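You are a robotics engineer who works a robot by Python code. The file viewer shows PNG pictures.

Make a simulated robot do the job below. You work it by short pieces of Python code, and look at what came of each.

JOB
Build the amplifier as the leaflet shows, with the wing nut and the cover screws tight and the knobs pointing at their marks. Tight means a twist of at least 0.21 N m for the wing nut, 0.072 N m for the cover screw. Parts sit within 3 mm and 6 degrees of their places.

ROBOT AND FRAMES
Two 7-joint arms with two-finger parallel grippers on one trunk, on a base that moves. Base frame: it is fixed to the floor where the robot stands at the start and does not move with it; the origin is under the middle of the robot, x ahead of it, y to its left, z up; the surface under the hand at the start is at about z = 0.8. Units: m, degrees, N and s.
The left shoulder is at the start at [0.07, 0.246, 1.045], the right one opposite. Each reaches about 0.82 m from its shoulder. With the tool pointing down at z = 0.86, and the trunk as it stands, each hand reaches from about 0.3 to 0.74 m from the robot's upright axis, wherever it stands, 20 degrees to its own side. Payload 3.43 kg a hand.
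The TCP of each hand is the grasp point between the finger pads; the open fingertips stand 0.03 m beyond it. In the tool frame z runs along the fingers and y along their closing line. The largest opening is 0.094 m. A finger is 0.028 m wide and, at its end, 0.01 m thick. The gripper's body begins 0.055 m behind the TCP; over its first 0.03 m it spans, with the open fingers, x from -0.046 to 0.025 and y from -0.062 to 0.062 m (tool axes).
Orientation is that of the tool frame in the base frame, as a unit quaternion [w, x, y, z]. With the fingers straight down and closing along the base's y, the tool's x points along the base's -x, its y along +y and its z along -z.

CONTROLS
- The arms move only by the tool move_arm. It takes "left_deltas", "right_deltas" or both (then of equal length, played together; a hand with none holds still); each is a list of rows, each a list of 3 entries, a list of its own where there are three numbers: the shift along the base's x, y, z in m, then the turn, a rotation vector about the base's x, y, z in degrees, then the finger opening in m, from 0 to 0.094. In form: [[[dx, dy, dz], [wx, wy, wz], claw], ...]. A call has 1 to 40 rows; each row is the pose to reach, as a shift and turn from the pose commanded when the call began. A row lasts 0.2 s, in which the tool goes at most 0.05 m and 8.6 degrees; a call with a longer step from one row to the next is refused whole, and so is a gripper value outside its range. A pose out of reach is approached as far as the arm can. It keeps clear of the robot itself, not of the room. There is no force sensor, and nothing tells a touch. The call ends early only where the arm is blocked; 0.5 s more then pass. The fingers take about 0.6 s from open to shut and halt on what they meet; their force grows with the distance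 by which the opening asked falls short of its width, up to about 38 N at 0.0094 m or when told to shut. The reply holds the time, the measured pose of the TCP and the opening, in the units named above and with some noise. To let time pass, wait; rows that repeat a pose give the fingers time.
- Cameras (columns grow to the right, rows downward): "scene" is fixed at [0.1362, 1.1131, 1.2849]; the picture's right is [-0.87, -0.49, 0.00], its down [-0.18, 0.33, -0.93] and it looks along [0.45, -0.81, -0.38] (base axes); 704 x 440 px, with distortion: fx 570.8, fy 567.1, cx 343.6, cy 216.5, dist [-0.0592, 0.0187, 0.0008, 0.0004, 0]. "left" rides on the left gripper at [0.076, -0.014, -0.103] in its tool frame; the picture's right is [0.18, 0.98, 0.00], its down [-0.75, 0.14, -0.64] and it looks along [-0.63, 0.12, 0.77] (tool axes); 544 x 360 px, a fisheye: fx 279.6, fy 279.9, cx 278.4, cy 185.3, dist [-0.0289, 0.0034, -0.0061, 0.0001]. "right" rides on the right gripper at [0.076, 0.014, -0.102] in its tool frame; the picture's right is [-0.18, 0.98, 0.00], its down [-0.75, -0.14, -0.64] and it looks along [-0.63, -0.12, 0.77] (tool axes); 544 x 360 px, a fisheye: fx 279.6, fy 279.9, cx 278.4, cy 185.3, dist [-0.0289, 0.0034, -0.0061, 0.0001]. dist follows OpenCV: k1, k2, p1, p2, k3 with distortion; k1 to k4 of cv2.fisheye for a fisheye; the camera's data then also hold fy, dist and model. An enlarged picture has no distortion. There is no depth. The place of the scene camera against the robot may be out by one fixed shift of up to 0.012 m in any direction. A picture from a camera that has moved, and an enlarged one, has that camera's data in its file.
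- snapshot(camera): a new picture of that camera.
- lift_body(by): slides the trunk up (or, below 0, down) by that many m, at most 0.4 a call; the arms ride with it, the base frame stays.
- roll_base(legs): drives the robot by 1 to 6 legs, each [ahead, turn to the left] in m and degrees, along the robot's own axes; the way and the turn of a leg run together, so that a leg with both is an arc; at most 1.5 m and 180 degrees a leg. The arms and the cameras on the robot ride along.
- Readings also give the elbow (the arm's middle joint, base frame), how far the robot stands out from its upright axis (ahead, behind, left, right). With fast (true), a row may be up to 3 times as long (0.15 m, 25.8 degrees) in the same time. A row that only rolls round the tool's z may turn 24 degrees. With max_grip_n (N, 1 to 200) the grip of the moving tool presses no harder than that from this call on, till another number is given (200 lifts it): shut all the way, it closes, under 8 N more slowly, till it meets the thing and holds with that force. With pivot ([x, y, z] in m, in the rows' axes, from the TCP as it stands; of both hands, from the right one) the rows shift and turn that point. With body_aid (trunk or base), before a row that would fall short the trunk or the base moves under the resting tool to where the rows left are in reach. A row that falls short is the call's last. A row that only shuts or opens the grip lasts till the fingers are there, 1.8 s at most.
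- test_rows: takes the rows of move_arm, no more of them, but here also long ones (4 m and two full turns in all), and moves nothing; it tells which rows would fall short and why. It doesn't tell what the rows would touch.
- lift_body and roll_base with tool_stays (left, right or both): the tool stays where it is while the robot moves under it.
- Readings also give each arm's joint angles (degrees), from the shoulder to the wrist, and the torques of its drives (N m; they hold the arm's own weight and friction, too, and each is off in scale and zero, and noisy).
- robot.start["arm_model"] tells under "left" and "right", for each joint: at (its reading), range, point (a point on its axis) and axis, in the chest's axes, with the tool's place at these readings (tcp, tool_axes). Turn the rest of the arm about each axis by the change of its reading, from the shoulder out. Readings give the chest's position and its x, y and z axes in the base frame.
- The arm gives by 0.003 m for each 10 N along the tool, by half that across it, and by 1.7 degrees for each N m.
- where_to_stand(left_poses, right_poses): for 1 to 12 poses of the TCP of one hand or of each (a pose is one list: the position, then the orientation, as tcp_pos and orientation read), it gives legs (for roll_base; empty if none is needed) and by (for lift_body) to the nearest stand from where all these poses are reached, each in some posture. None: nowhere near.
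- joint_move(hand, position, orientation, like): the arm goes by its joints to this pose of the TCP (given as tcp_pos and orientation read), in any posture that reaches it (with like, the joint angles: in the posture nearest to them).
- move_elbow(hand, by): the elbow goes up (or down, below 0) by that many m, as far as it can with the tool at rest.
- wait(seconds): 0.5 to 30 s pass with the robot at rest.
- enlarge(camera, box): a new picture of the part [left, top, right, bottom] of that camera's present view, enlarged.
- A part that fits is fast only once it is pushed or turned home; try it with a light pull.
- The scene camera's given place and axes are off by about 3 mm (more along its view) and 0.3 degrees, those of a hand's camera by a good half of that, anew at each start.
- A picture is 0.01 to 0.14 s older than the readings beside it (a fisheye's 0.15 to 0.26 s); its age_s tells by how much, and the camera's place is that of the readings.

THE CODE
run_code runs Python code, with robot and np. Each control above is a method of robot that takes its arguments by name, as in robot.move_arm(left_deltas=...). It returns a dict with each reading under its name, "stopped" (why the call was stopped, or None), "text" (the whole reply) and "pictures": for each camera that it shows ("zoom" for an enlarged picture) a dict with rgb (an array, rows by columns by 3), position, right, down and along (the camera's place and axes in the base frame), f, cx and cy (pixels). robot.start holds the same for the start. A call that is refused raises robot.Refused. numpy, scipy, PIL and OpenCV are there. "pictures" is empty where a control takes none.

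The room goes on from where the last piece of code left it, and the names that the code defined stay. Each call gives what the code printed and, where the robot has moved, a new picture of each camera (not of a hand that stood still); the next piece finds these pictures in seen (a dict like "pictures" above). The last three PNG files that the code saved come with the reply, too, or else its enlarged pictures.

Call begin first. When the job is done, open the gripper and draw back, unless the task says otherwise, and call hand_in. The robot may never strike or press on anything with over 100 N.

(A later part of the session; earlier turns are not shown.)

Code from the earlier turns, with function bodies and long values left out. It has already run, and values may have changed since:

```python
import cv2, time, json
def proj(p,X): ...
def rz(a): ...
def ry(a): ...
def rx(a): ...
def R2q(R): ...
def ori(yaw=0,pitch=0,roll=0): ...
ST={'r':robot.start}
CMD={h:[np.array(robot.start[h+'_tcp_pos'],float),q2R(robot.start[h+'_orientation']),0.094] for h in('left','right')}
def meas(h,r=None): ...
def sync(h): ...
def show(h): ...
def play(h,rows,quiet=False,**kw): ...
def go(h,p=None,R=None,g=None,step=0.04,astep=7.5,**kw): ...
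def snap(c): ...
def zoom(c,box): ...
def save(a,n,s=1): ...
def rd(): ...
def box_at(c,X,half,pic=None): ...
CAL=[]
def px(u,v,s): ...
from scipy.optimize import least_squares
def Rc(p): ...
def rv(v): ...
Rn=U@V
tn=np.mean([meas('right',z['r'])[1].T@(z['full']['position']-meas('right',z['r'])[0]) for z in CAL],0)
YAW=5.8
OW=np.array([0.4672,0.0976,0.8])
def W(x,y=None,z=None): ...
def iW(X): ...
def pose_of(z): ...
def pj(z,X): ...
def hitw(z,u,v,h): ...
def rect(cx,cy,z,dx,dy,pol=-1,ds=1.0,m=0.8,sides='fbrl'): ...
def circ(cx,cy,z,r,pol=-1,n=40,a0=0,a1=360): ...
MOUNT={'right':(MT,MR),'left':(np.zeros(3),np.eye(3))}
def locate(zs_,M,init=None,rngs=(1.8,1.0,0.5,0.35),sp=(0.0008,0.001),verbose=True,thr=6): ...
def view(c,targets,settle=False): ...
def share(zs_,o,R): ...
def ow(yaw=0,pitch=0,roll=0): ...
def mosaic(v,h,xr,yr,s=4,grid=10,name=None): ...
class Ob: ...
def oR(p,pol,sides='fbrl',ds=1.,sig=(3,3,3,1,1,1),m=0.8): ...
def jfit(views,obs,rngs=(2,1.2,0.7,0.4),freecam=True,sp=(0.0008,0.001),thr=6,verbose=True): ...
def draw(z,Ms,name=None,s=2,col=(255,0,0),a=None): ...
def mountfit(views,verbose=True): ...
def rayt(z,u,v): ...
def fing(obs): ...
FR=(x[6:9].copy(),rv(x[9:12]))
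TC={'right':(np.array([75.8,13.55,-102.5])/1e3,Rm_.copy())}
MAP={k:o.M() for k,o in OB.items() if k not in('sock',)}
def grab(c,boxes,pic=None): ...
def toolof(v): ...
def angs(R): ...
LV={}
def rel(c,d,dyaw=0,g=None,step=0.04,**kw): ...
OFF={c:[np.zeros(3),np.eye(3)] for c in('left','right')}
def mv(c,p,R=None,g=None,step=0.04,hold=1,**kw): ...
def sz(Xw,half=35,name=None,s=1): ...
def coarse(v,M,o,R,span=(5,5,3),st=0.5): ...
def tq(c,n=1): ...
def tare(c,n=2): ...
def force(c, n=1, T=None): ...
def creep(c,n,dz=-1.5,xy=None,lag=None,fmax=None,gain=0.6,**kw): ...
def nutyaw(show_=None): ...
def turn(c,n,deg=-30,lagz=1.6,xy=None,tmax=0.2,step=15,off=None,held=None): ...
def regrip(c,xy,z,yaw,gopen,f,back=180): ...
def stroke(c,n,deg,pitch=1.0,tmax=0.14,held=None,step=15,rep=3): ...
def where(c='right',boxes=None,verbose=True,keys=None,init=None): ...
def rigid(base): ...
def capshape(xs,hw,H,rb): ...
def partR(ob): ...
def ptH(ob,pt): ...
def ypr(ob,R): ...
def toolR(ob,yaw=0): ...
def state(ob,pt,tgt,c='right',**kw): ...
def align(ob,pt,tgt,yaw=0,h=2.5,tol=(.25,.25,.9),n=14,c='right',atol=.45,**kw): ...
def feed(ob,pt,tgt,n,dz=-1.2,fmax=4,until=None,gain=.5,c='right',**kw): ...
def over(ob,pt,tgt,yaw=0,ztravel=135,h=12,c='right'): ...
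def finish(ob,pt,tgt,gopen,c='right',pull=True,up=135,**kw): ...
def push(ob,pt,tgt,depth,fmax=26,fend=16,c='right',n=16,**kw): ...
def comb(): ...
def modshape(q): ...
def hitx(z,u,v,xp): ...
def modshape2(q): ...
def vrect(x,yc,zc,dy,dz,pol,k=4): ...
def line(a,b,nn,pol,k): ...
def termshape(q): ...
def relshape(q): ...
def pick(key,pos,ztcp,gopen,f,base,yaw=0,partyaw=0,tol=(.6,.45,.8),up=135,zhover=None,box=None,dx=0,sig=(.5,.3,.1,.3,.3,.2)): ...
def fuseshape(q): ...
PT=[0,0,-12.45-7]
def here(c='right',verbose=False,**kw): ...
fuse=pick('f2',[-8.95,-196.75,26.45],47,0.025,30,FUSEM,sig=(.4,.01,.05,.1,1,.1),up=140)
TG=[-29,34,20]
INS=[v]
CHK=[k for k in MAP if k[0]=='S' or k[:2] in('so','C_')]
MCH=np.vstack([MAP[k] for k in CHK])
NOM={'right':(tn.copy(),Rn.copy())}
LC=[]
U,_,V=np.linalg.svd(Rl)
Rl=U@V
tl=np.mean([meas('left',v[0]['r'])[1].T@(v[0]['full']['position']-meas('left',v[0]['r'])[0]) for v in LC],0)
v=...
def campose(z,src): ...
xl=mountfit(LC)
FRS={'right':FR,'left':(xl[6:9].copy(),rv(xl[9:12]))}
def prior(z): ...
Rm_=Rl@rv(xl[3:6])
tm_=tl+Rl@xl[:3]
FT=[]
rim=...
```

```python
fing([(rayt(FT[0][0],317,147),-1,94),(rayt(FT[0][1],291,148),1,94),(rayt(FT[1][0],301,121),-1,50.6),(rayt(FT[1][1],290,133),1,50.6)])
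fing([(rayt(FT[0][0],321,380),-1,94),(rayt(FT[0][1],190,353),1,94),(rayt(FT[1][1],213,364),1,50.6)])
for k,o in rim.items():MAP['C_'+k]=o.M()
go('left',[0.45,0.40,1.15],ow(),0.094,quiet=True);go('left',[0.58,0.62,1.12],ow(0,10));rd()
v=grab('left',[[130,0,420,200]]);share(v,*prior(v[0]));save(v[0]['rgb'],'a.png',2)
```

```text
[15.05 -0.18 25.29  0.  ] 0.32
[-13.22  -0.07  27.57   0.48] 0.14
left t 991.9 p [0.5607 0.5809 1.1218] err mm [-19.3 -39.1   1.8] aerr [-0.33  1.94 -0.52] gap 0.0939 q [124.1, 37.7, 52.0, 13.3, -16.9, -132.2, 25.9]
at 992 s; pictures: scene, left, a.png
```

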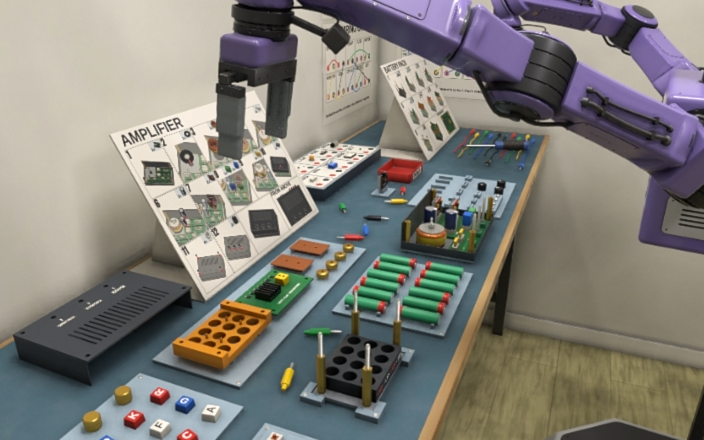

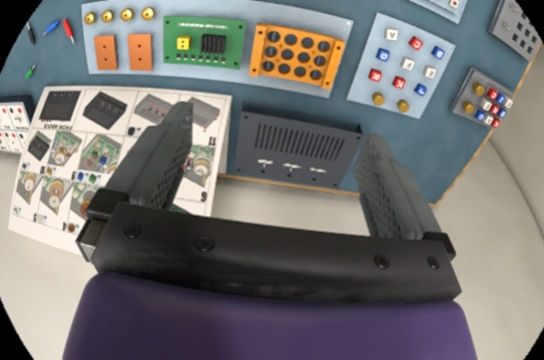

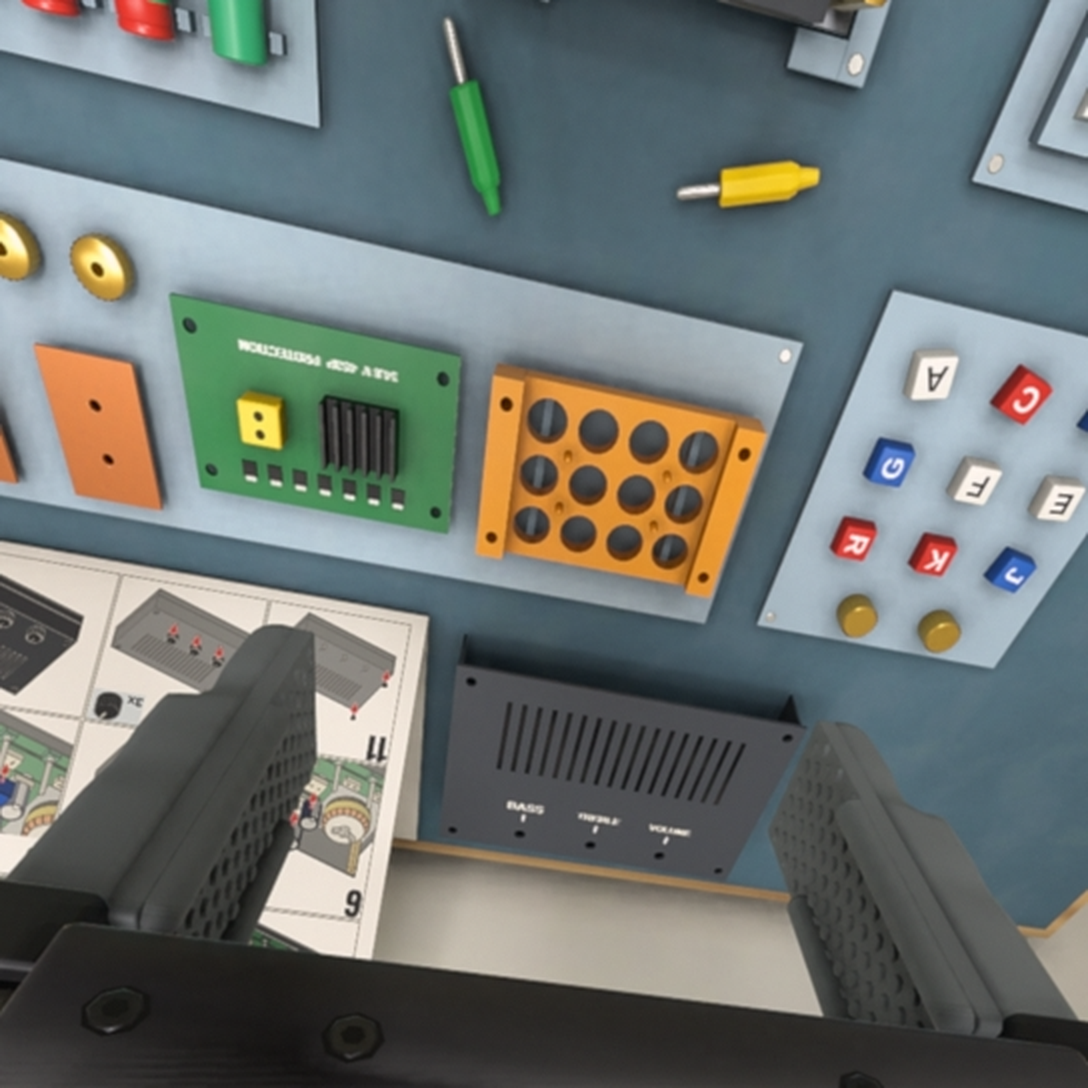

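```python
sync('left')
_play=play
def play(h,rows,quiet=False,**kw):
    r=_play(h,rows,quiet,**kw)
    if not r['stopped']:
        p,R,_=meas(h)
        if np.linalg.norm(p-CMD[h][0])>0.016:
            print('SHORT?',(p-CMD[h][0]).round(4),[l for l in r['text'].split('\n') if 'short' in l or 'reach' in l]);sync(h);r['stopped']='short'
    return r
def fing2(obs,off=.65):
    s=least_squares(lambda q:np.concatenate([np.cross(d,np.array([q[0],q[1]+sg*(g/2+off),q[2]])-tm_*1e3) for d,sg,g in obs]),[14,0,30]);return s.x
a=fing2([(rayt(FT[0][0],317,147),-1,94),(rayt(FT[0][1],291,148),1,94),(rayt(FT[1][0],301,121),-1,50.6),(rayt(FT[1][1],290,133),1,50.6)])
b=fing2([(rayt(FT[0][0],321,380),-1,94),(rayt(FT[0][1],190,353),1,94),(rayt(FT[1][1],213,364),1,50.6)],.55);print(a,b)
TC['left']=(tm_-((a+b)/2-[0,0,29.7])/1e3,Rm_.copy());print(TC['left'][0])
vL=v
mosaic(vL,0,(-150,520),(150,1050),1.4,grid=50,name='a.png');print(iW(vL[0]['o']))
go('right',W(20,-480,300),ow(),quiet=True);rd();vR=grab('right',[[130,0,420,200],[0,20,220,240]]);share(vR,*prior(vR[0]))
mosaic(vR,0,(-150,520),(-950,-50),1.4,grid=50,name='b.png');print(iW(vR[0]['o']))
print('robot in W',iW([0,0,0]))
```

```text
[14.0597  0.0623 27.4218] [-13.3582  -0.0577  27.7824]
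[ 0.0744 -0.0145 -0.1009]
[ 57.3353 455.7563 411.8453]
[ -56.8235 -470.7418  401.0002]
robot in W [-474.6714  -49.8869 -800.    ]
at 994 s; pictures: scene, right, a.png, b.png
```

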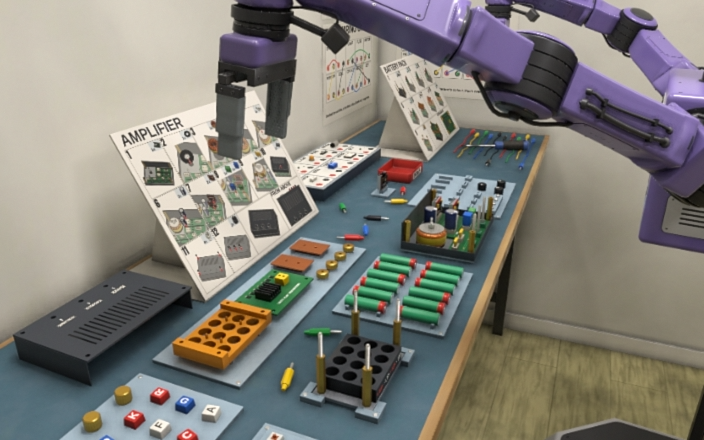

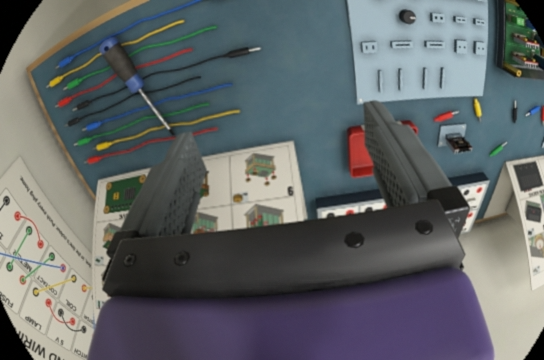

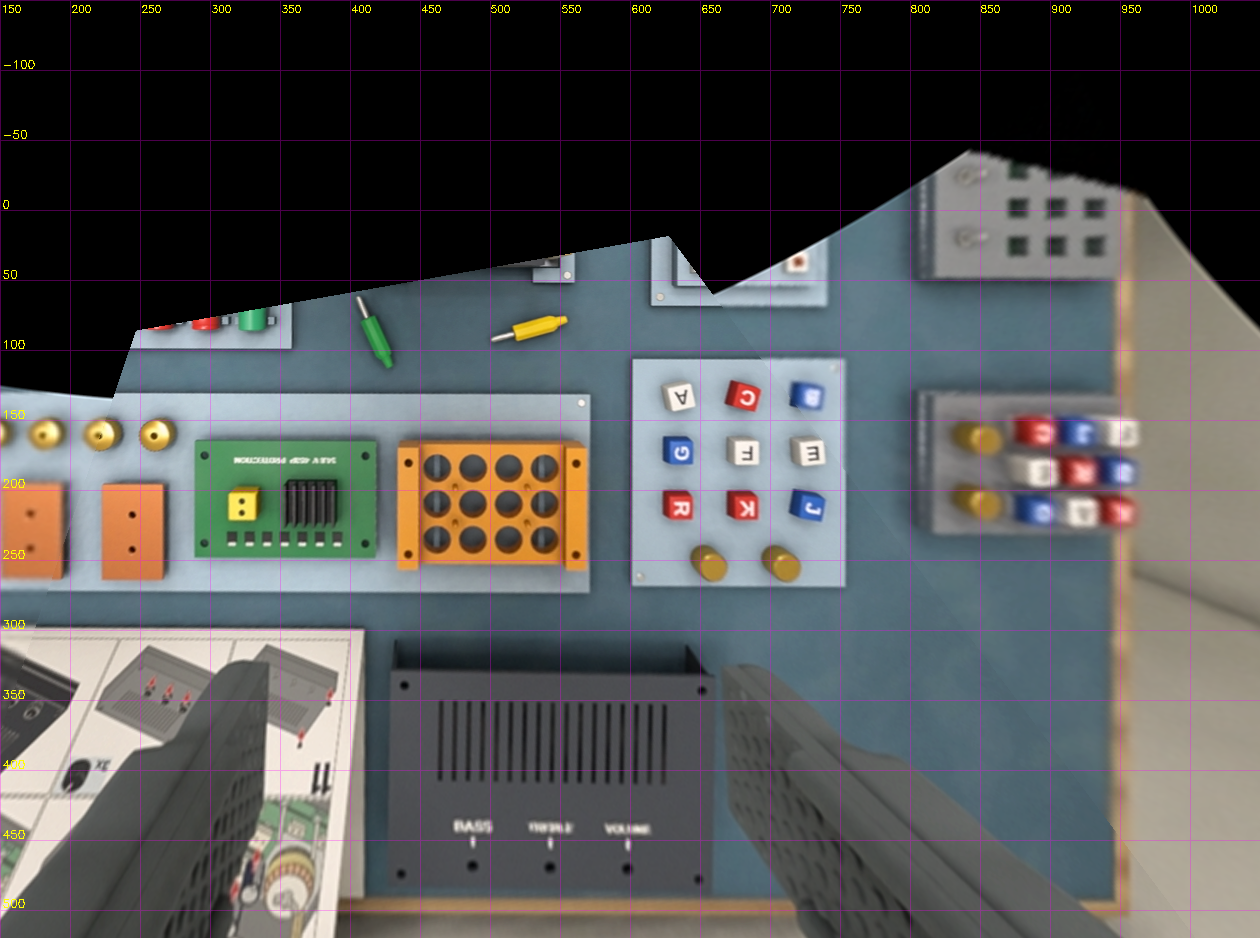

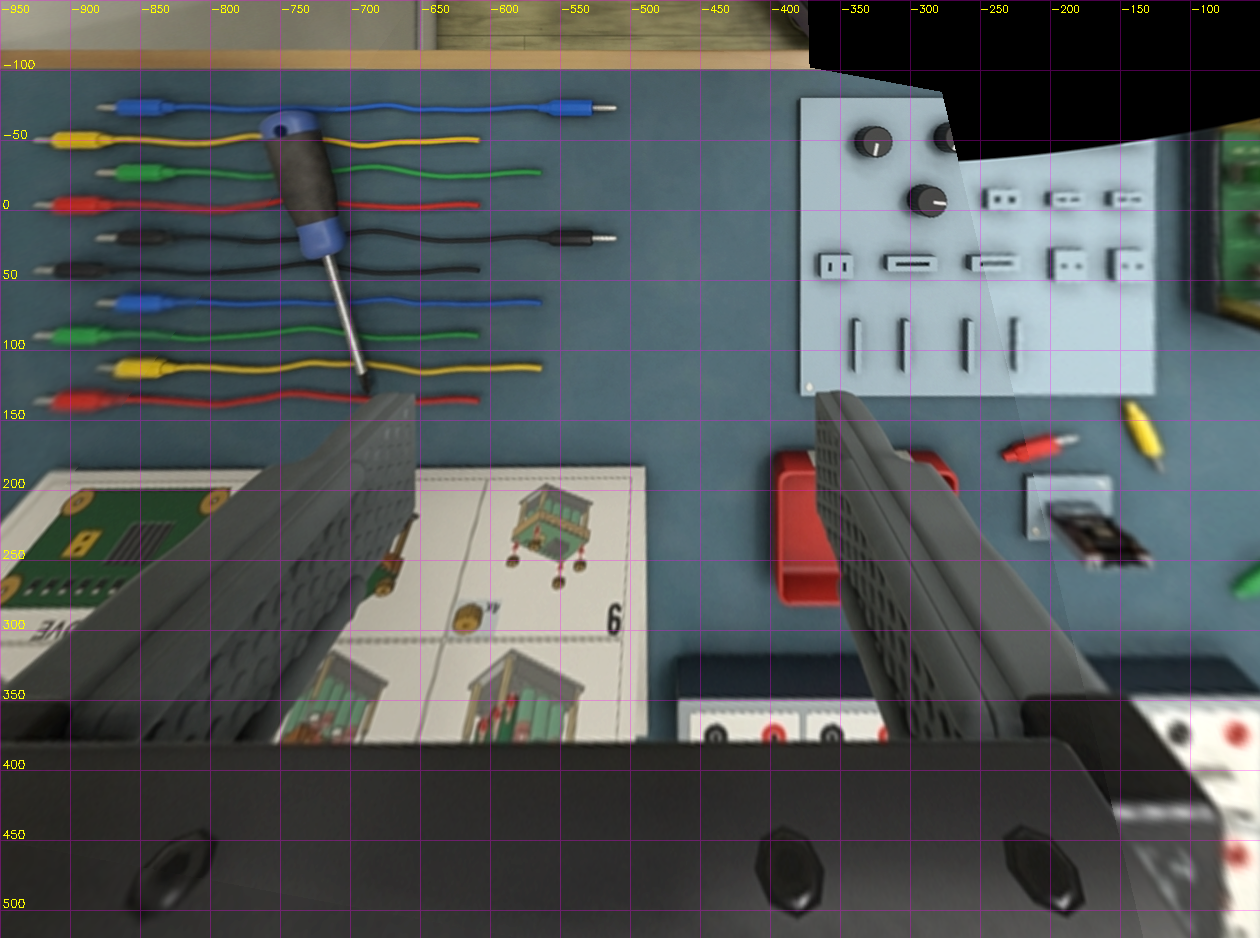

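```python
go('left',[0.35,0.45,1.15],ori(20,0),quiet=True);go('left',[0.22,0.50,1.15],ori(100,0));rd();a=snap('left')
go('right',[0.35,-0.40,1.15],ori(-20,0),quiet=True);go('right',[0.22,-0.50,1.15],ori(-100,0));rd();b=snap('right')
def floor(p,z,name,xr=(-.6,1.),yr=(-1.3,1.5),s=400):
    xs=np.arange(xr[1],xr[0],-1/s);ys=np.arange(yr[1],yr[0],-1/s);G=np.stack([*np.meshgrid(xs,ys,indexing='ij'),np.full((len(xs),len(ys)),z)],-1)
    uv=proj(p,G.reshape(-1,3)).reshape(len(xs),len(ys),2).astype(np.float32);im=cv2.remap(p['rgb'],uv[...,0],uv[...,1],cv2.INTER_LINEAR)
    for x in np.arange(-.5,1,.25):cv2.line(im,(0,int((xr[1]-x)*s)),(3000,int((xr[1]-x)*s)),(255,0,255),1);cv2.putText(im,'%.2f'%x,(2,int((xr[1]-x)*s)-2),0,.4,(255,255,0),1)
    for y in np.arange(-1.25,1.5,.25):cv2.line(im,(int((yr[1]-y)*s),0),(int((yr[1]-y)*s),3000),(255,0,255),1);cv2.putText(im,'%.2f'%y,(int((yr[1]-y)*s)+2,12),0,.4,(255,255,0),1)
    return im
save(np.hstack([floor(a,0,'',yr=(0,1.5)),floor(b,0,'',yr=(-1.3,0))]),'a.png')
```

```text
left t 1000.8 p [0.2438 0.4893 1.1517] err mm [ 23.8 -10.7   1.7] aerr [  0.24   0.1  -16.73] gap 0.0939 q [168.9, -20.4, -71.2, 108.3, 50.5, -106.0, 44.5]
SHORT? [ 0.0238 -0.0107  0.0017] ["left hand out of reach, approached as far as the arm can: row 9 (row 9: the arm would meet the robot's body; short by 0.004 m and 2.0 degrees)"]
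SHORT? [ 0.0276  0.0042 -0.0076] ['right hand out of reach, approached as far as the arm can: row 5 (row 5: joint 1, 6 at its end (1 is at the shoulder); short by 0.027 m and 4.0 degrees)']
right t 1003.2 p [ 0.3768 -0.3977  1.1416] err mm [156.8 102.3  -8.4] aerr [-0.1  -0.08 82.98] gap 0.0935 q [170.8, 70.8, 44.9, 101.9, 11.9, -162.4, 118.1]
SHORT? [ 0.1568  0.1023 -0.0084] ['right hand out of reach, approached as far as the arm can: row 1 (row 1: joint 1, 6 at its end (1 is at the shoulder); short by 0.014 m and 7.0 degrees)']
at 1004 s; pictures: scene, right, left, a.png
```

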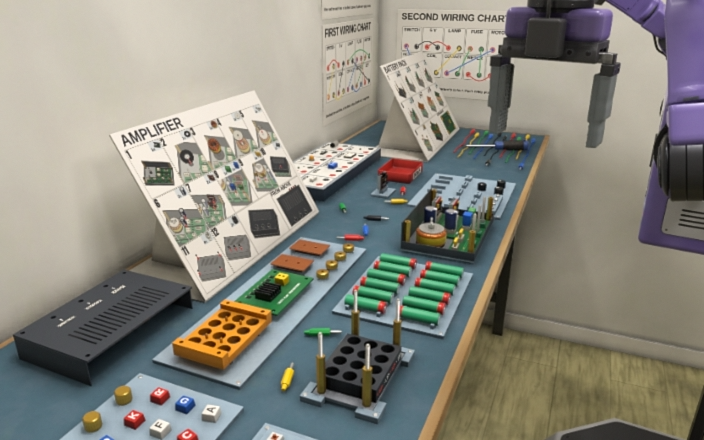

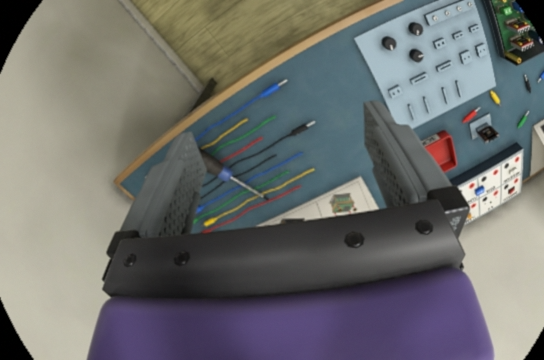

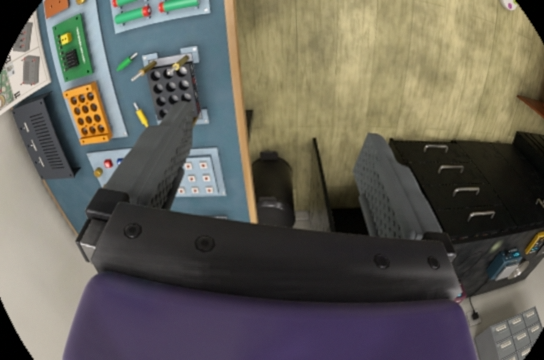

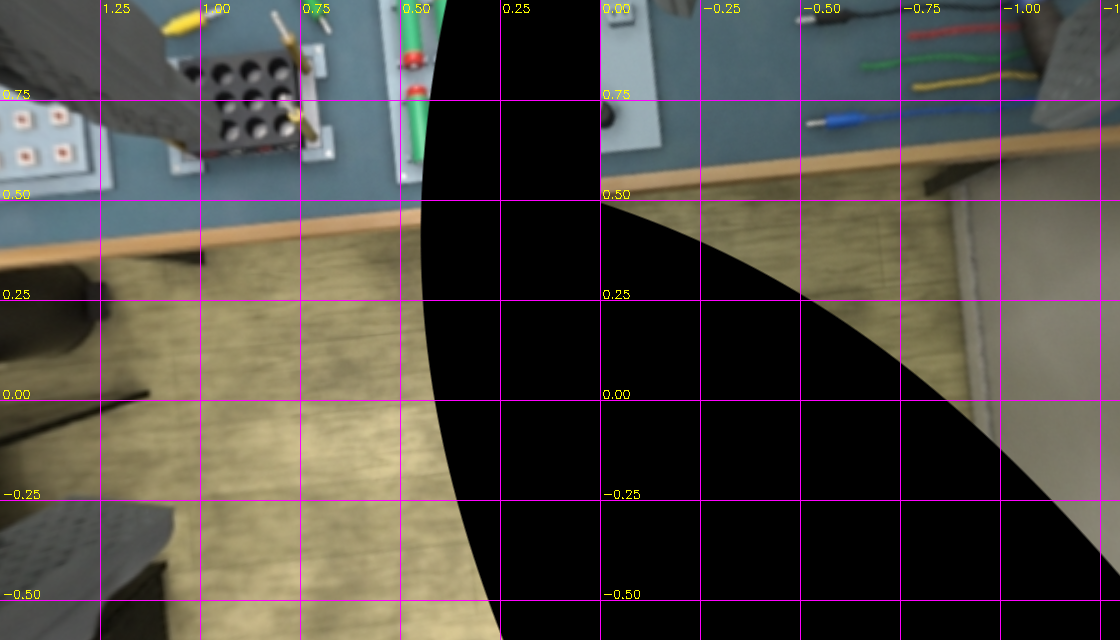

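```python
def jm(h,p,R,like=None):
    r=robot.joint_move(hand=h,position=[float(x) for x in p],orientation=R2q(R),**({'like':list(like)} if like is not None else {}));ST['r']=r
    CMD[h]=[np.array(p,float),R.copy(),CMD[h][2]];show(h)
    if r['stopped'] or np.linalg.norm(meas(h)[0]-p)>.012:print(r['stopped'],r['text']);sync(h)
    return r
jm('right',[0.46,-0.30,1.10],ori(0,0),robot.start['right_joint angles'])
jm('left',[0.48,0.27,1.10],ori(0,0),[165,10,-5,95,10,-100,0])
def drive(legs,**kw):
    r=robot.roll_base(legs=[[float(a),float(b)] for a,b in legs],**kw);ST['r']=r;sync('left');sync('right')
    print('robot',r['robot x, y, heading'],'W',iW([*r['robot x, y, heading'][:2],.8])[:2].round(0),'stopped',r['stopped'],r['stands out']);return r
def legs_to(xy,head,back=False):
    x,y,h=ST['r']['robot x, y, heading'];t=W(xy[0],xy[1],0);d=t[:2]-[x,y];a=np.degrees(np.arctan2(d[1],d[0]));L=np.linalg.norm(d)
    if back:a+=180;L=-L
    wr=lambda a:(a+180)%360-180
    return [[0,wr(a-h)],[L,0],[0,wr(head+YAW-a)]]
L=legs_to((-430,400),0);print(L);r=drive(L);print(r['text'])
```

```text
right t 1006.8 p [ 0.4606 -0.3004  1.0999] err mm [ 0.6 -0.4 -0.1] aerr [-0.11  0.    0.11] gap 0.0935 q [169.5, -15.4, -21.3, 96.9, 46.7, -94.6, 5.8]
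left t 1009.0 p [0.48   0.2702 1.1   ] err mm [0.  0.2 0. ] aerr [0.23 0.   0.11] gap 0.0939 q [169.2, -9.2, -11.4, 92.9, 39.1, -93.6, 16.2]
[[0, np.float64(90.68533736681582)], [np.float64(0.4511142601262272), 0], [0, np.float64(-84.68533736681584)]]
robot [-0.0045, 0.4424, 3.5] W [-434.  391.] stopped None [0.531, 0.272, 0.332, 0.362]
t: 1019.3
left_tcp_pos: [0.4623, 0.7416, 1.0996]
left_orientation: [0.0, -0.03, 1.0, 0.002]
left_finger_gap: 0.0939
left_joint angles: [169.1, -9.0, -11.4, 92.9, 39.0, -93.5, 16.2]
left_joint torques: [10.44, -0.46, -1.64, -7.35, -0.05, -0.27, 0.05]
left_elbow: [0.1411, 0.6578, 1.33]
right_tcp_pos: [0.4758, 0.1708, 1.1004]
right_orientation: [-0.001, -0.029, 1.0, -0.002]
right_finger_gap: 0.0935
right_joint angles: [169.5, -15.3, -21.2, 96.9, 46.5, -94.7, 6.0]
right_joint torques: [10.06, 0.99, -3.59, -7.25, -0.04, -0.14, 0.06]
right_elbow: [0.1535, 0.2717, 1.325]
trunk travel left (down, up): [-0.633, 0.207]
robot x, y, heading: [-0.0045, 0.4424, 3.5]
stands out: [0.531, 0.272, 0.332, 0.362]
chest position: [-0.0019, 0.4435, 1.0542]
chest axes: [[0.9983, 0.0585, -0.0001], [-0.0585, 0.9983, -0.0003], [0.0001, 0.0003, 1.0]]
at 1019 s; pictures: scene, right, left
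```

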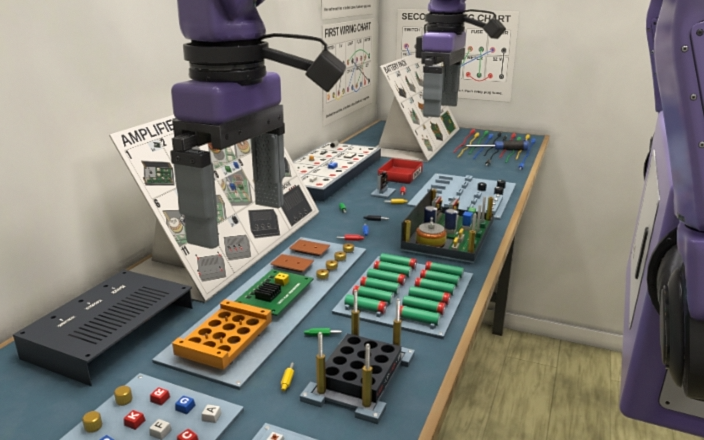

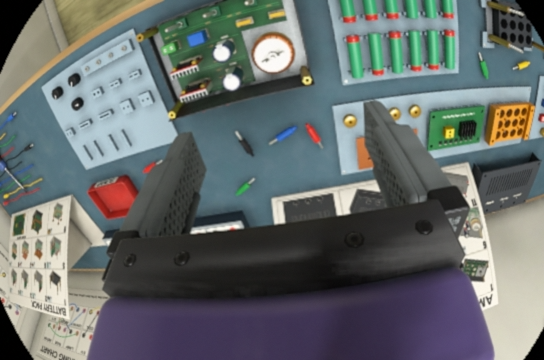

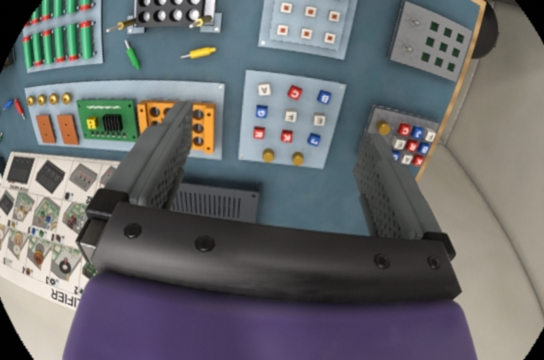

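```python
CV=[]
go('left',W(150,600,260),ow(0,15),quiet=True)
for p,R in [((260,560,170),ow(0,15)),((270,660,150),ow(-15,25)),((250,520,140),ow(0,30)),((240,640,110),ow(0,40))]:
    r=go('left',W(p),R,quiet=True);rd();show('left')
    v=view('left',[([377,490,41],62),([377,590,41],62)]);share(v,*prior(v[0]));CV.append(v)
mosaic(CV[0],41,(280,470),(400,670),4.5,name='a.png');mosaic(CV[1],41,(280,470),(400,670),4.5,name='b.png');print(iW(CV[0][0]['o']),iW(CV[1][0]['o']))
```

```text
left t 1023.3 p [0.6711 0.6804 0.9704] err mm [ 1.8 -0.6  0.4] aerr [-0.11  0.26  0.2 ] gap 0.0939 q [130.3, -11.8, -10.2, 57.1, 35.3, -70.2, 20.0]
left t 1025.0 p [0.6688 0.7836 0.9501] err mm [-0.3  2.1  0.1] aerr [-0.23 -0.13  0.11] gap 0.0939 q [134.5, 3.7, -7.4, 68.8, 29.5, -49.9, -16.4]
left t 1027.6 p [0.6669 0.6392 0.94  ] err mm [ 3.5 -1.  -0. ] aerr [-0.27  0.05  0.06] gap 0.0939 q [138.3, -8.6, 6.0, 77.8, 1.5, -35.5, 27.9]
left t 1029.4 p [0.6438 0.7592 0.9084] err mm [ 2.5  0.6 -1.6] aerr [-0.24  0.18 -0.15] gap 0.0939 q [141.2, 4.4, -0.5, 93.6, -9.8, -9.0, 11.7]
[164.3828 544.0983 247.3439] [161.2646 675.133  210.2358]
at 1029 s; pictures: scene, left, a.png, b.png
```

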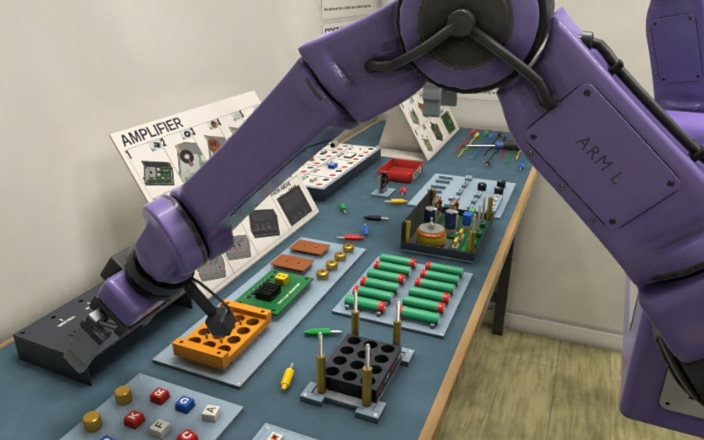

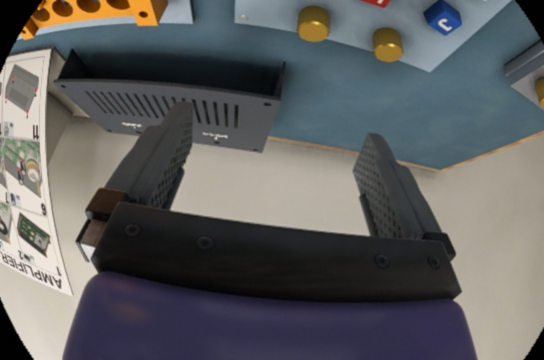

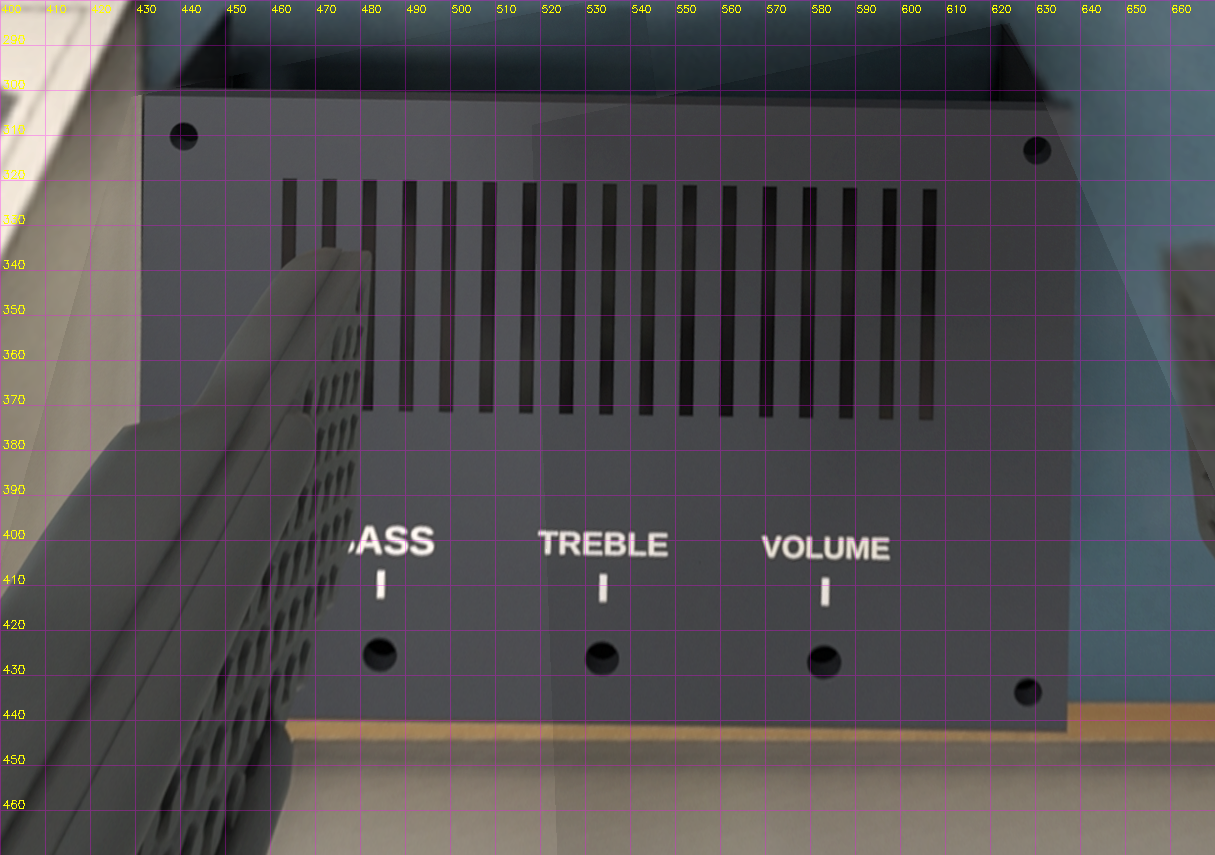

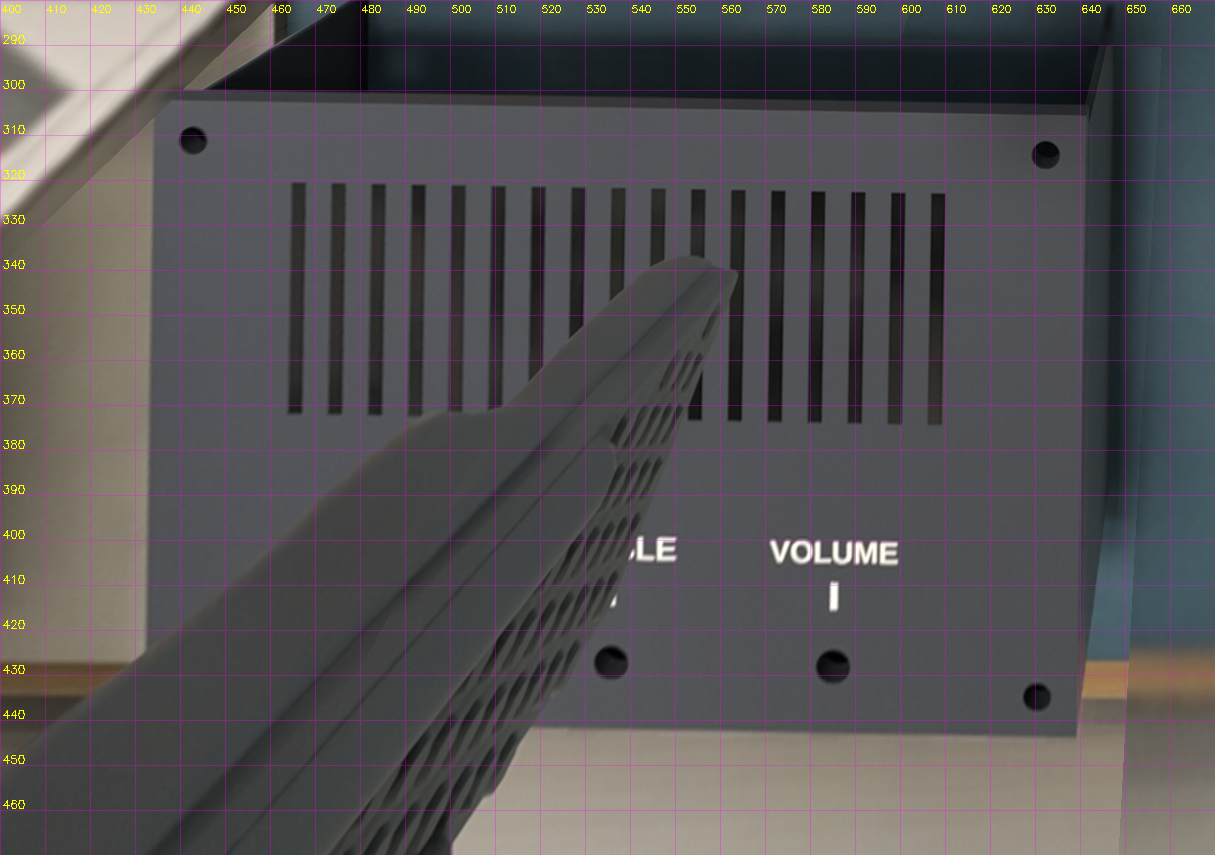

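```python
def covertop(sw=3,rs=3.1,rk=3.8,x0=0,x1=52):
    o=[]
    for i in range(17):
        y=-72+9*i;o+=[line([x0,y-sw/2,0],[x1,y-sw/2,0],[0,-1,0],1,5),line([x0,y+sw/2,0],[x1,y+sw/2,0],[0,1,0],1,5),np.array([[x0,y+d,0,0,1,0,-1,0,0,1] for d in(-.4,.4)]+[[x1,y+d,0,0,1,0,1,0,0,1] for d in(-.4,.4)])]
    for a in(-61,61):
        for b in(-96,96):o.append(circ(a,b,0,rs,1,16))
    for b in(-50,0,50):o+=[circ(-55,b,0,rk,1,16),rect(-39.3,b,0,6.2,1.8,-1,1.2,.5)]
    return np.vstack(o)
def coveredge():return rect(0,0,0,140,210,0,5,3)
def skirtedges(xs=70,H=41):return np.vstack([line([xs,s*y,-3],[xs,s*y,-H],[0,s*k,0],0,14) for s in(-1,1) for y,k in((105,1),)])
cv=Ob(lambda q:rigid(np.vstack([covertop(*q[4:9]),coveredge()]))([q[0],q[1],q[2],q[3],0,0]),[374.5,534.5,38.5,179.1,3,3.1,3.8,0,52],(3,3,3,1,.3,.3,.3,1,1))
Mc=cv.M()
for v in CV:
    o,R=prior(v[0]);locate(v,Mc,rngs=(1.6,1,.6,.35),init=coarse(v,Mc,o,R,span=(4,4,3)),sp=(.002,.002))
jfit(CV,{'cv':cv},rngs=(1,.6,.4))
COVP=np.r_[cv.p[:4],0,0];COVT=covertop(*cv.p[4:9])
sk=Ob(lambda q:rigid(np.vstack([skirtedges(*q)]+[line([q[0]-40,s*105,-q[1]],[q[0],s*105,-q[1]],[0,0,-1],0,10) for s in(-1,1)]))(COVP),[69,41],(2,2));jfit(CV,{'sk':sk},freecam=False,rngs=(1.5,1,.5))
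v=view('left',[([305,640,20],45)]);share(v,CV[3][0]['o'],CV[3][0]['Rf'])
draw(v[0],[cv.M(),sk.M()],'a.png',1.5);draw(CV[2][0],[cv.M(),sk.M()],'b.png',1.5);
```

```text
loc n 531 inl 525 med 0.44 d mm [-0.3  -0.24 -0.16] deg [ 0.02 -0.06  0.06]
loc n 505 inl 493 med 0.37 d mm [-1.21 -0.28 -0.65] deg [-0.06 -0.04  0.01]
loc n 553 inl 548 med 0.45 d mm [-0.54 -0.17 -1.32] deg [ 0.02 -0.09  0.02]
loc n 462 inl 462 med 0.4 d mm [-0.9   1.38 -0.25] deg [ 0.03 -0.1   0.01]
cv [375.11 534.15  39.04 179.07   3.15   3.08   3.71  -0.09  51.87] n 2048 inl 2022
  cam d [ 0.44 -0.4   0.46] [ 0.01 -0.04  0.03]
  cam d [-0.45 -0.46 -0.07] [-0.06 -0.03 -0.02]
  cam d [ 0.14 -0.33 -0.72] [ 0.02 -0.08 -0.01]
  cam d [-0.17  1.2   0.29] [ 0.03 -0.1  -0.01]
sk [65.59 42.25] n 32 inl 28
at 1029 s; pictures: a.png, b.png
```

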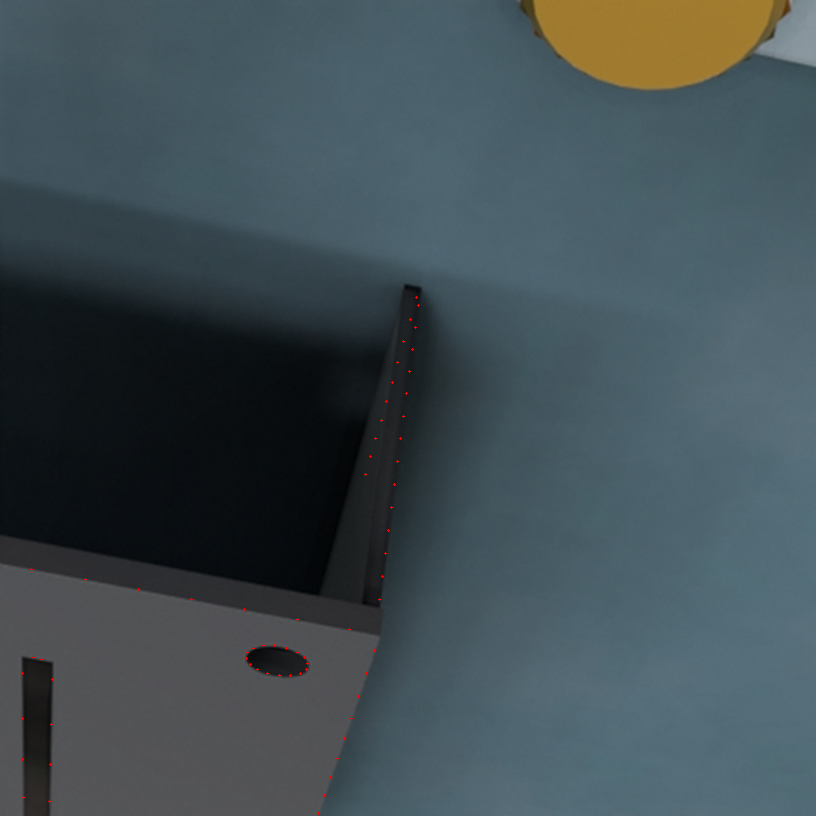

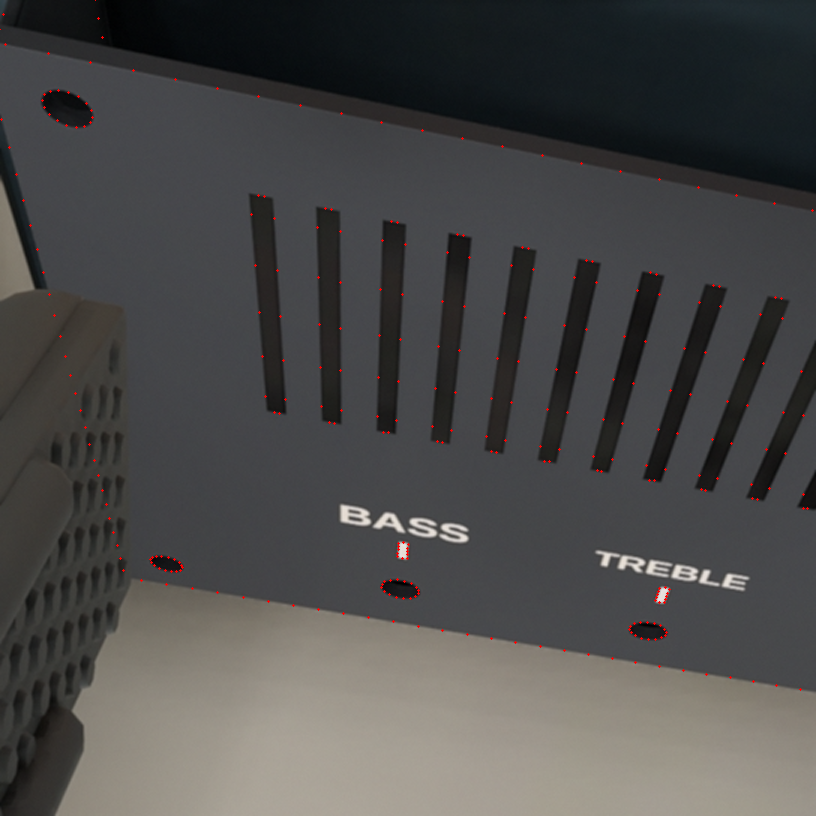

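```python
def toC(X,P=None):
    P=COVP if P is None else P;return (rz(P[3])@ry(P[4])@rx(P[5])).T@(np.array(X,float)-P[:3])
def fromC(x,P=None):
    P=COVP if P is None else P;return P[:3]+(rz(P[3])@ry(P[4])@rx(P[5]))@np.array(x,float)
v0=view('left',[([305,640,20],45)]);share(v0,CV[3][0]['o'],CV[3][0]['Rf']);z=v0[0]
def hitC(z,u,v,ax,val,P=None):
    o,R=pose_of(z);a=toC(iW(o),P);b=toC(hitw(z,u,v,20),P);d=b-a;return a+d*(val-a[ax])/d[ax]
print('plate lower edge',hitC(z,*px(200,573,1.5),0,70),'upper',hitC(z,*px(200,601,1.5),0,70))
for xs in(66,67,68,69,70):print(xs,hitC(z,*px(421,288,1.5),0,xs).round(1),hitC(z,*px(405,285,1.5),0,xs).round(1))
z2=CV[0][1];a=cv2.resize(z2['rgb'],None,fx=2,fy=2,interpolation=cv2.INTER_CUBIC);save(np.clip(a*1.8,0,255),'a.png')
print(pj(z2,W(fromC([68,-105,-41])))*2,pj(z2,W(fromC([68,-105,-39])))*2,pj(z2,W(fromC([70,-105,-41])))*2)
```

```text
plate lower edge [ 70.     -87.1469  -2.8431] upper [ 70.     -87.5377   0.0096]
66 [  66.  -105.1  -40.7] [  66.  -103.4  -40.7]
67 [  67. -105.  -40.] [  67.  -103.3  -39.9]
68 [  68.  -104.9  -39.3] [  68.  -103.2  -39.2]
69 [  69.  -104.8  -38.5] [  69.  -103.1  -38.5]
70 [  70.  -104.7  -37.8] [  70.  -103.   -37.7]
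[1087.5394  -13.8332] [1089.6464   -4.0319] [1094.8411  -28.6624]
at 1029 s; pictures: a.png
```

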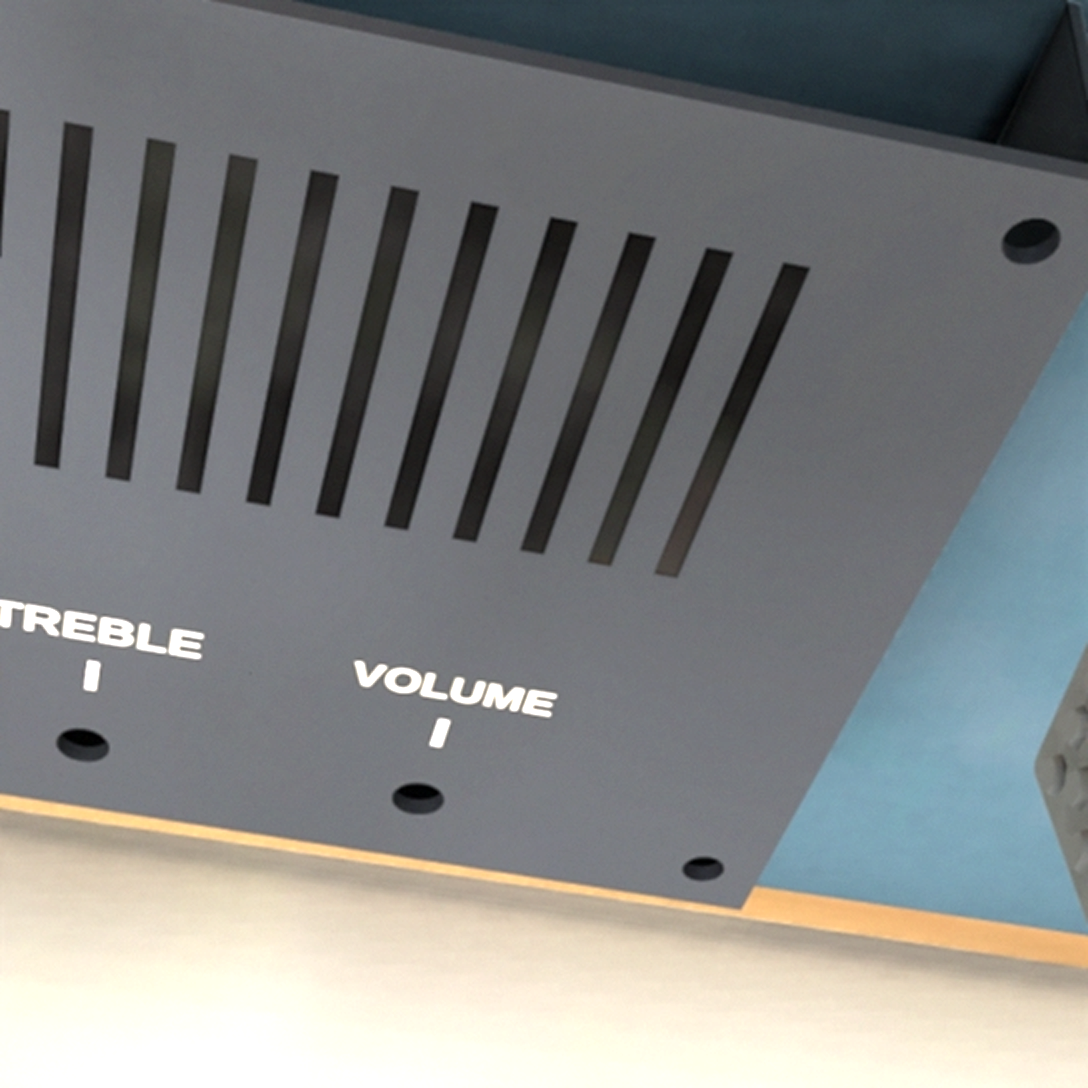

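```python
COVS=np.vstack([line([70,-104,-3],[70,104,-3],[0,0,-1],0,40)]+[line([65.5,s*y,-5],[65.5,s*y,-41],[0,s*k,0],0,14) for s in(-1,1) for y,k in((105,1),)]+[line([65.5,s*103.2,-41.1],[65.5,s*104.8,-41.1],[0,0,-1],0,3) for s in(-1,1)])
COVM=np.vstack([COVT,coveredge()])
def covloc(c='left',boxes=None,M=None,name=None):
    v=grab(c,boxes or [[200,40,360,200],[60,20,220,180]]);Mw=rigid(np.vstack([COVM,COVS]) if M is None else M)(COVP);o,R=prior(v[0])
    locate(v,Mw,rngs=(1.6,1,.6,.35),init=coarse(v,Mw,o,R,span=(3,3,3)),sp=(.001,.001));p,R=toolof(v);LV[c]=v
    OFF[c]=[p-iW(CMD[c][0]),R@CMD[c][1].T];print('  tool in cover',toC(p).round(2),'ypr',angs(R).round(2),'off',OFF[c][0].round(1),'true-read',(p-iW(meas(c)[0])).round(1))
    if name:save(np.hstack([draw(z,[Mw],s=1.3) for z in v]),name)
    return p,R
RP=ow(COVP[3]-180,45);GP=np.array([85.1,-104,-9.2]);AX=np.array([.7071,0,.7071])
covloc()
mv('left',fromC(GP+AX*45+[0,0,15]),RP,0.018,step=0.015);rd();covloc();show('left')
mv('left',fromC(GP+AX*32),RP,step=0.006);rd();covloc(name='a.png')
sz([240,640,40],75,'b.png',1.5);
```

```text
loc n 569 inl 568 med 0.19 d mm [-0.21  1.16  0.24] deg [ 0.05 -0.12  0.  ]
  tool in cover [ 133.32 -102.15   68.75] ypr [ 0.1  39.83 -0.5 ] off [ 3.5 -1.6 -2.2] true-read [ 0.9 -1.9 -0.6]
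loc n 576 inl 570 med 0.2 d mm [ 0.85 -0.55  0.54] deg [ 0.05 -0.14 -0.07]
  tool in cover [ 117.71 -103.69   40.03] ypr [-1.   45.04  0.18] off [ 2.7 -1.9  0.2] true-read [-0.  -1.3 -0.8]
left t 1031.0 p [0.6602 0.7615 0.8799] err mm [ 2.7 -0.3  1. ] aerr [-0.1   0.18 -0.13] gap 0.018 q [135.6, 3.1, -1.8, 92.4, -12.4, 2.2, 9.1]
loc n 517 inl 491 med 0.28 d mm [ 0.55 -0.73  0.1 ] deg [-0.05 -0.09 -0.07]
  tool in cover [ 107.88 -104.27   12.6 ] ypr [-0.97 45.01  0.16] off [ 2.5 -1.6 -0.6] true-read [ 1.6 -2.  -0.9]
Traceback (most recent call last):
  File "code95", line 14, in <module>
    sz([240,640,40],75,'b.png',1.5);
    ~~^^^^^^^^^^^^^^^^^^^^^^^^^^^^^
  File "code29", line 22, in sz
    u,v=proj(S0['scene'],W(Xw))[0];z=zoom('scene',[u-half*1.6,v-half,u+half*1.6,v+half])
                                     ~~~~^^^^^^^^^^^^^^^^^^^^^^^^^^^^^^^^^^^^^^^^^^^^^^^
  File "code3", line 52, in zoom
    def zoom(c,box):return robot.enlarge(camera=c,box=[int(round(b)) for b in box])['pictures']['zoom']
                           ~~~~~~~~~~~~~^^^^^^^^^^^^^^^^^^^^^^^^^^^^^^^^^^^^^^^^^^^
Refused: 459 is not a number from 0 to 440
at 1033 s; pictures: scene, left, a.png
```

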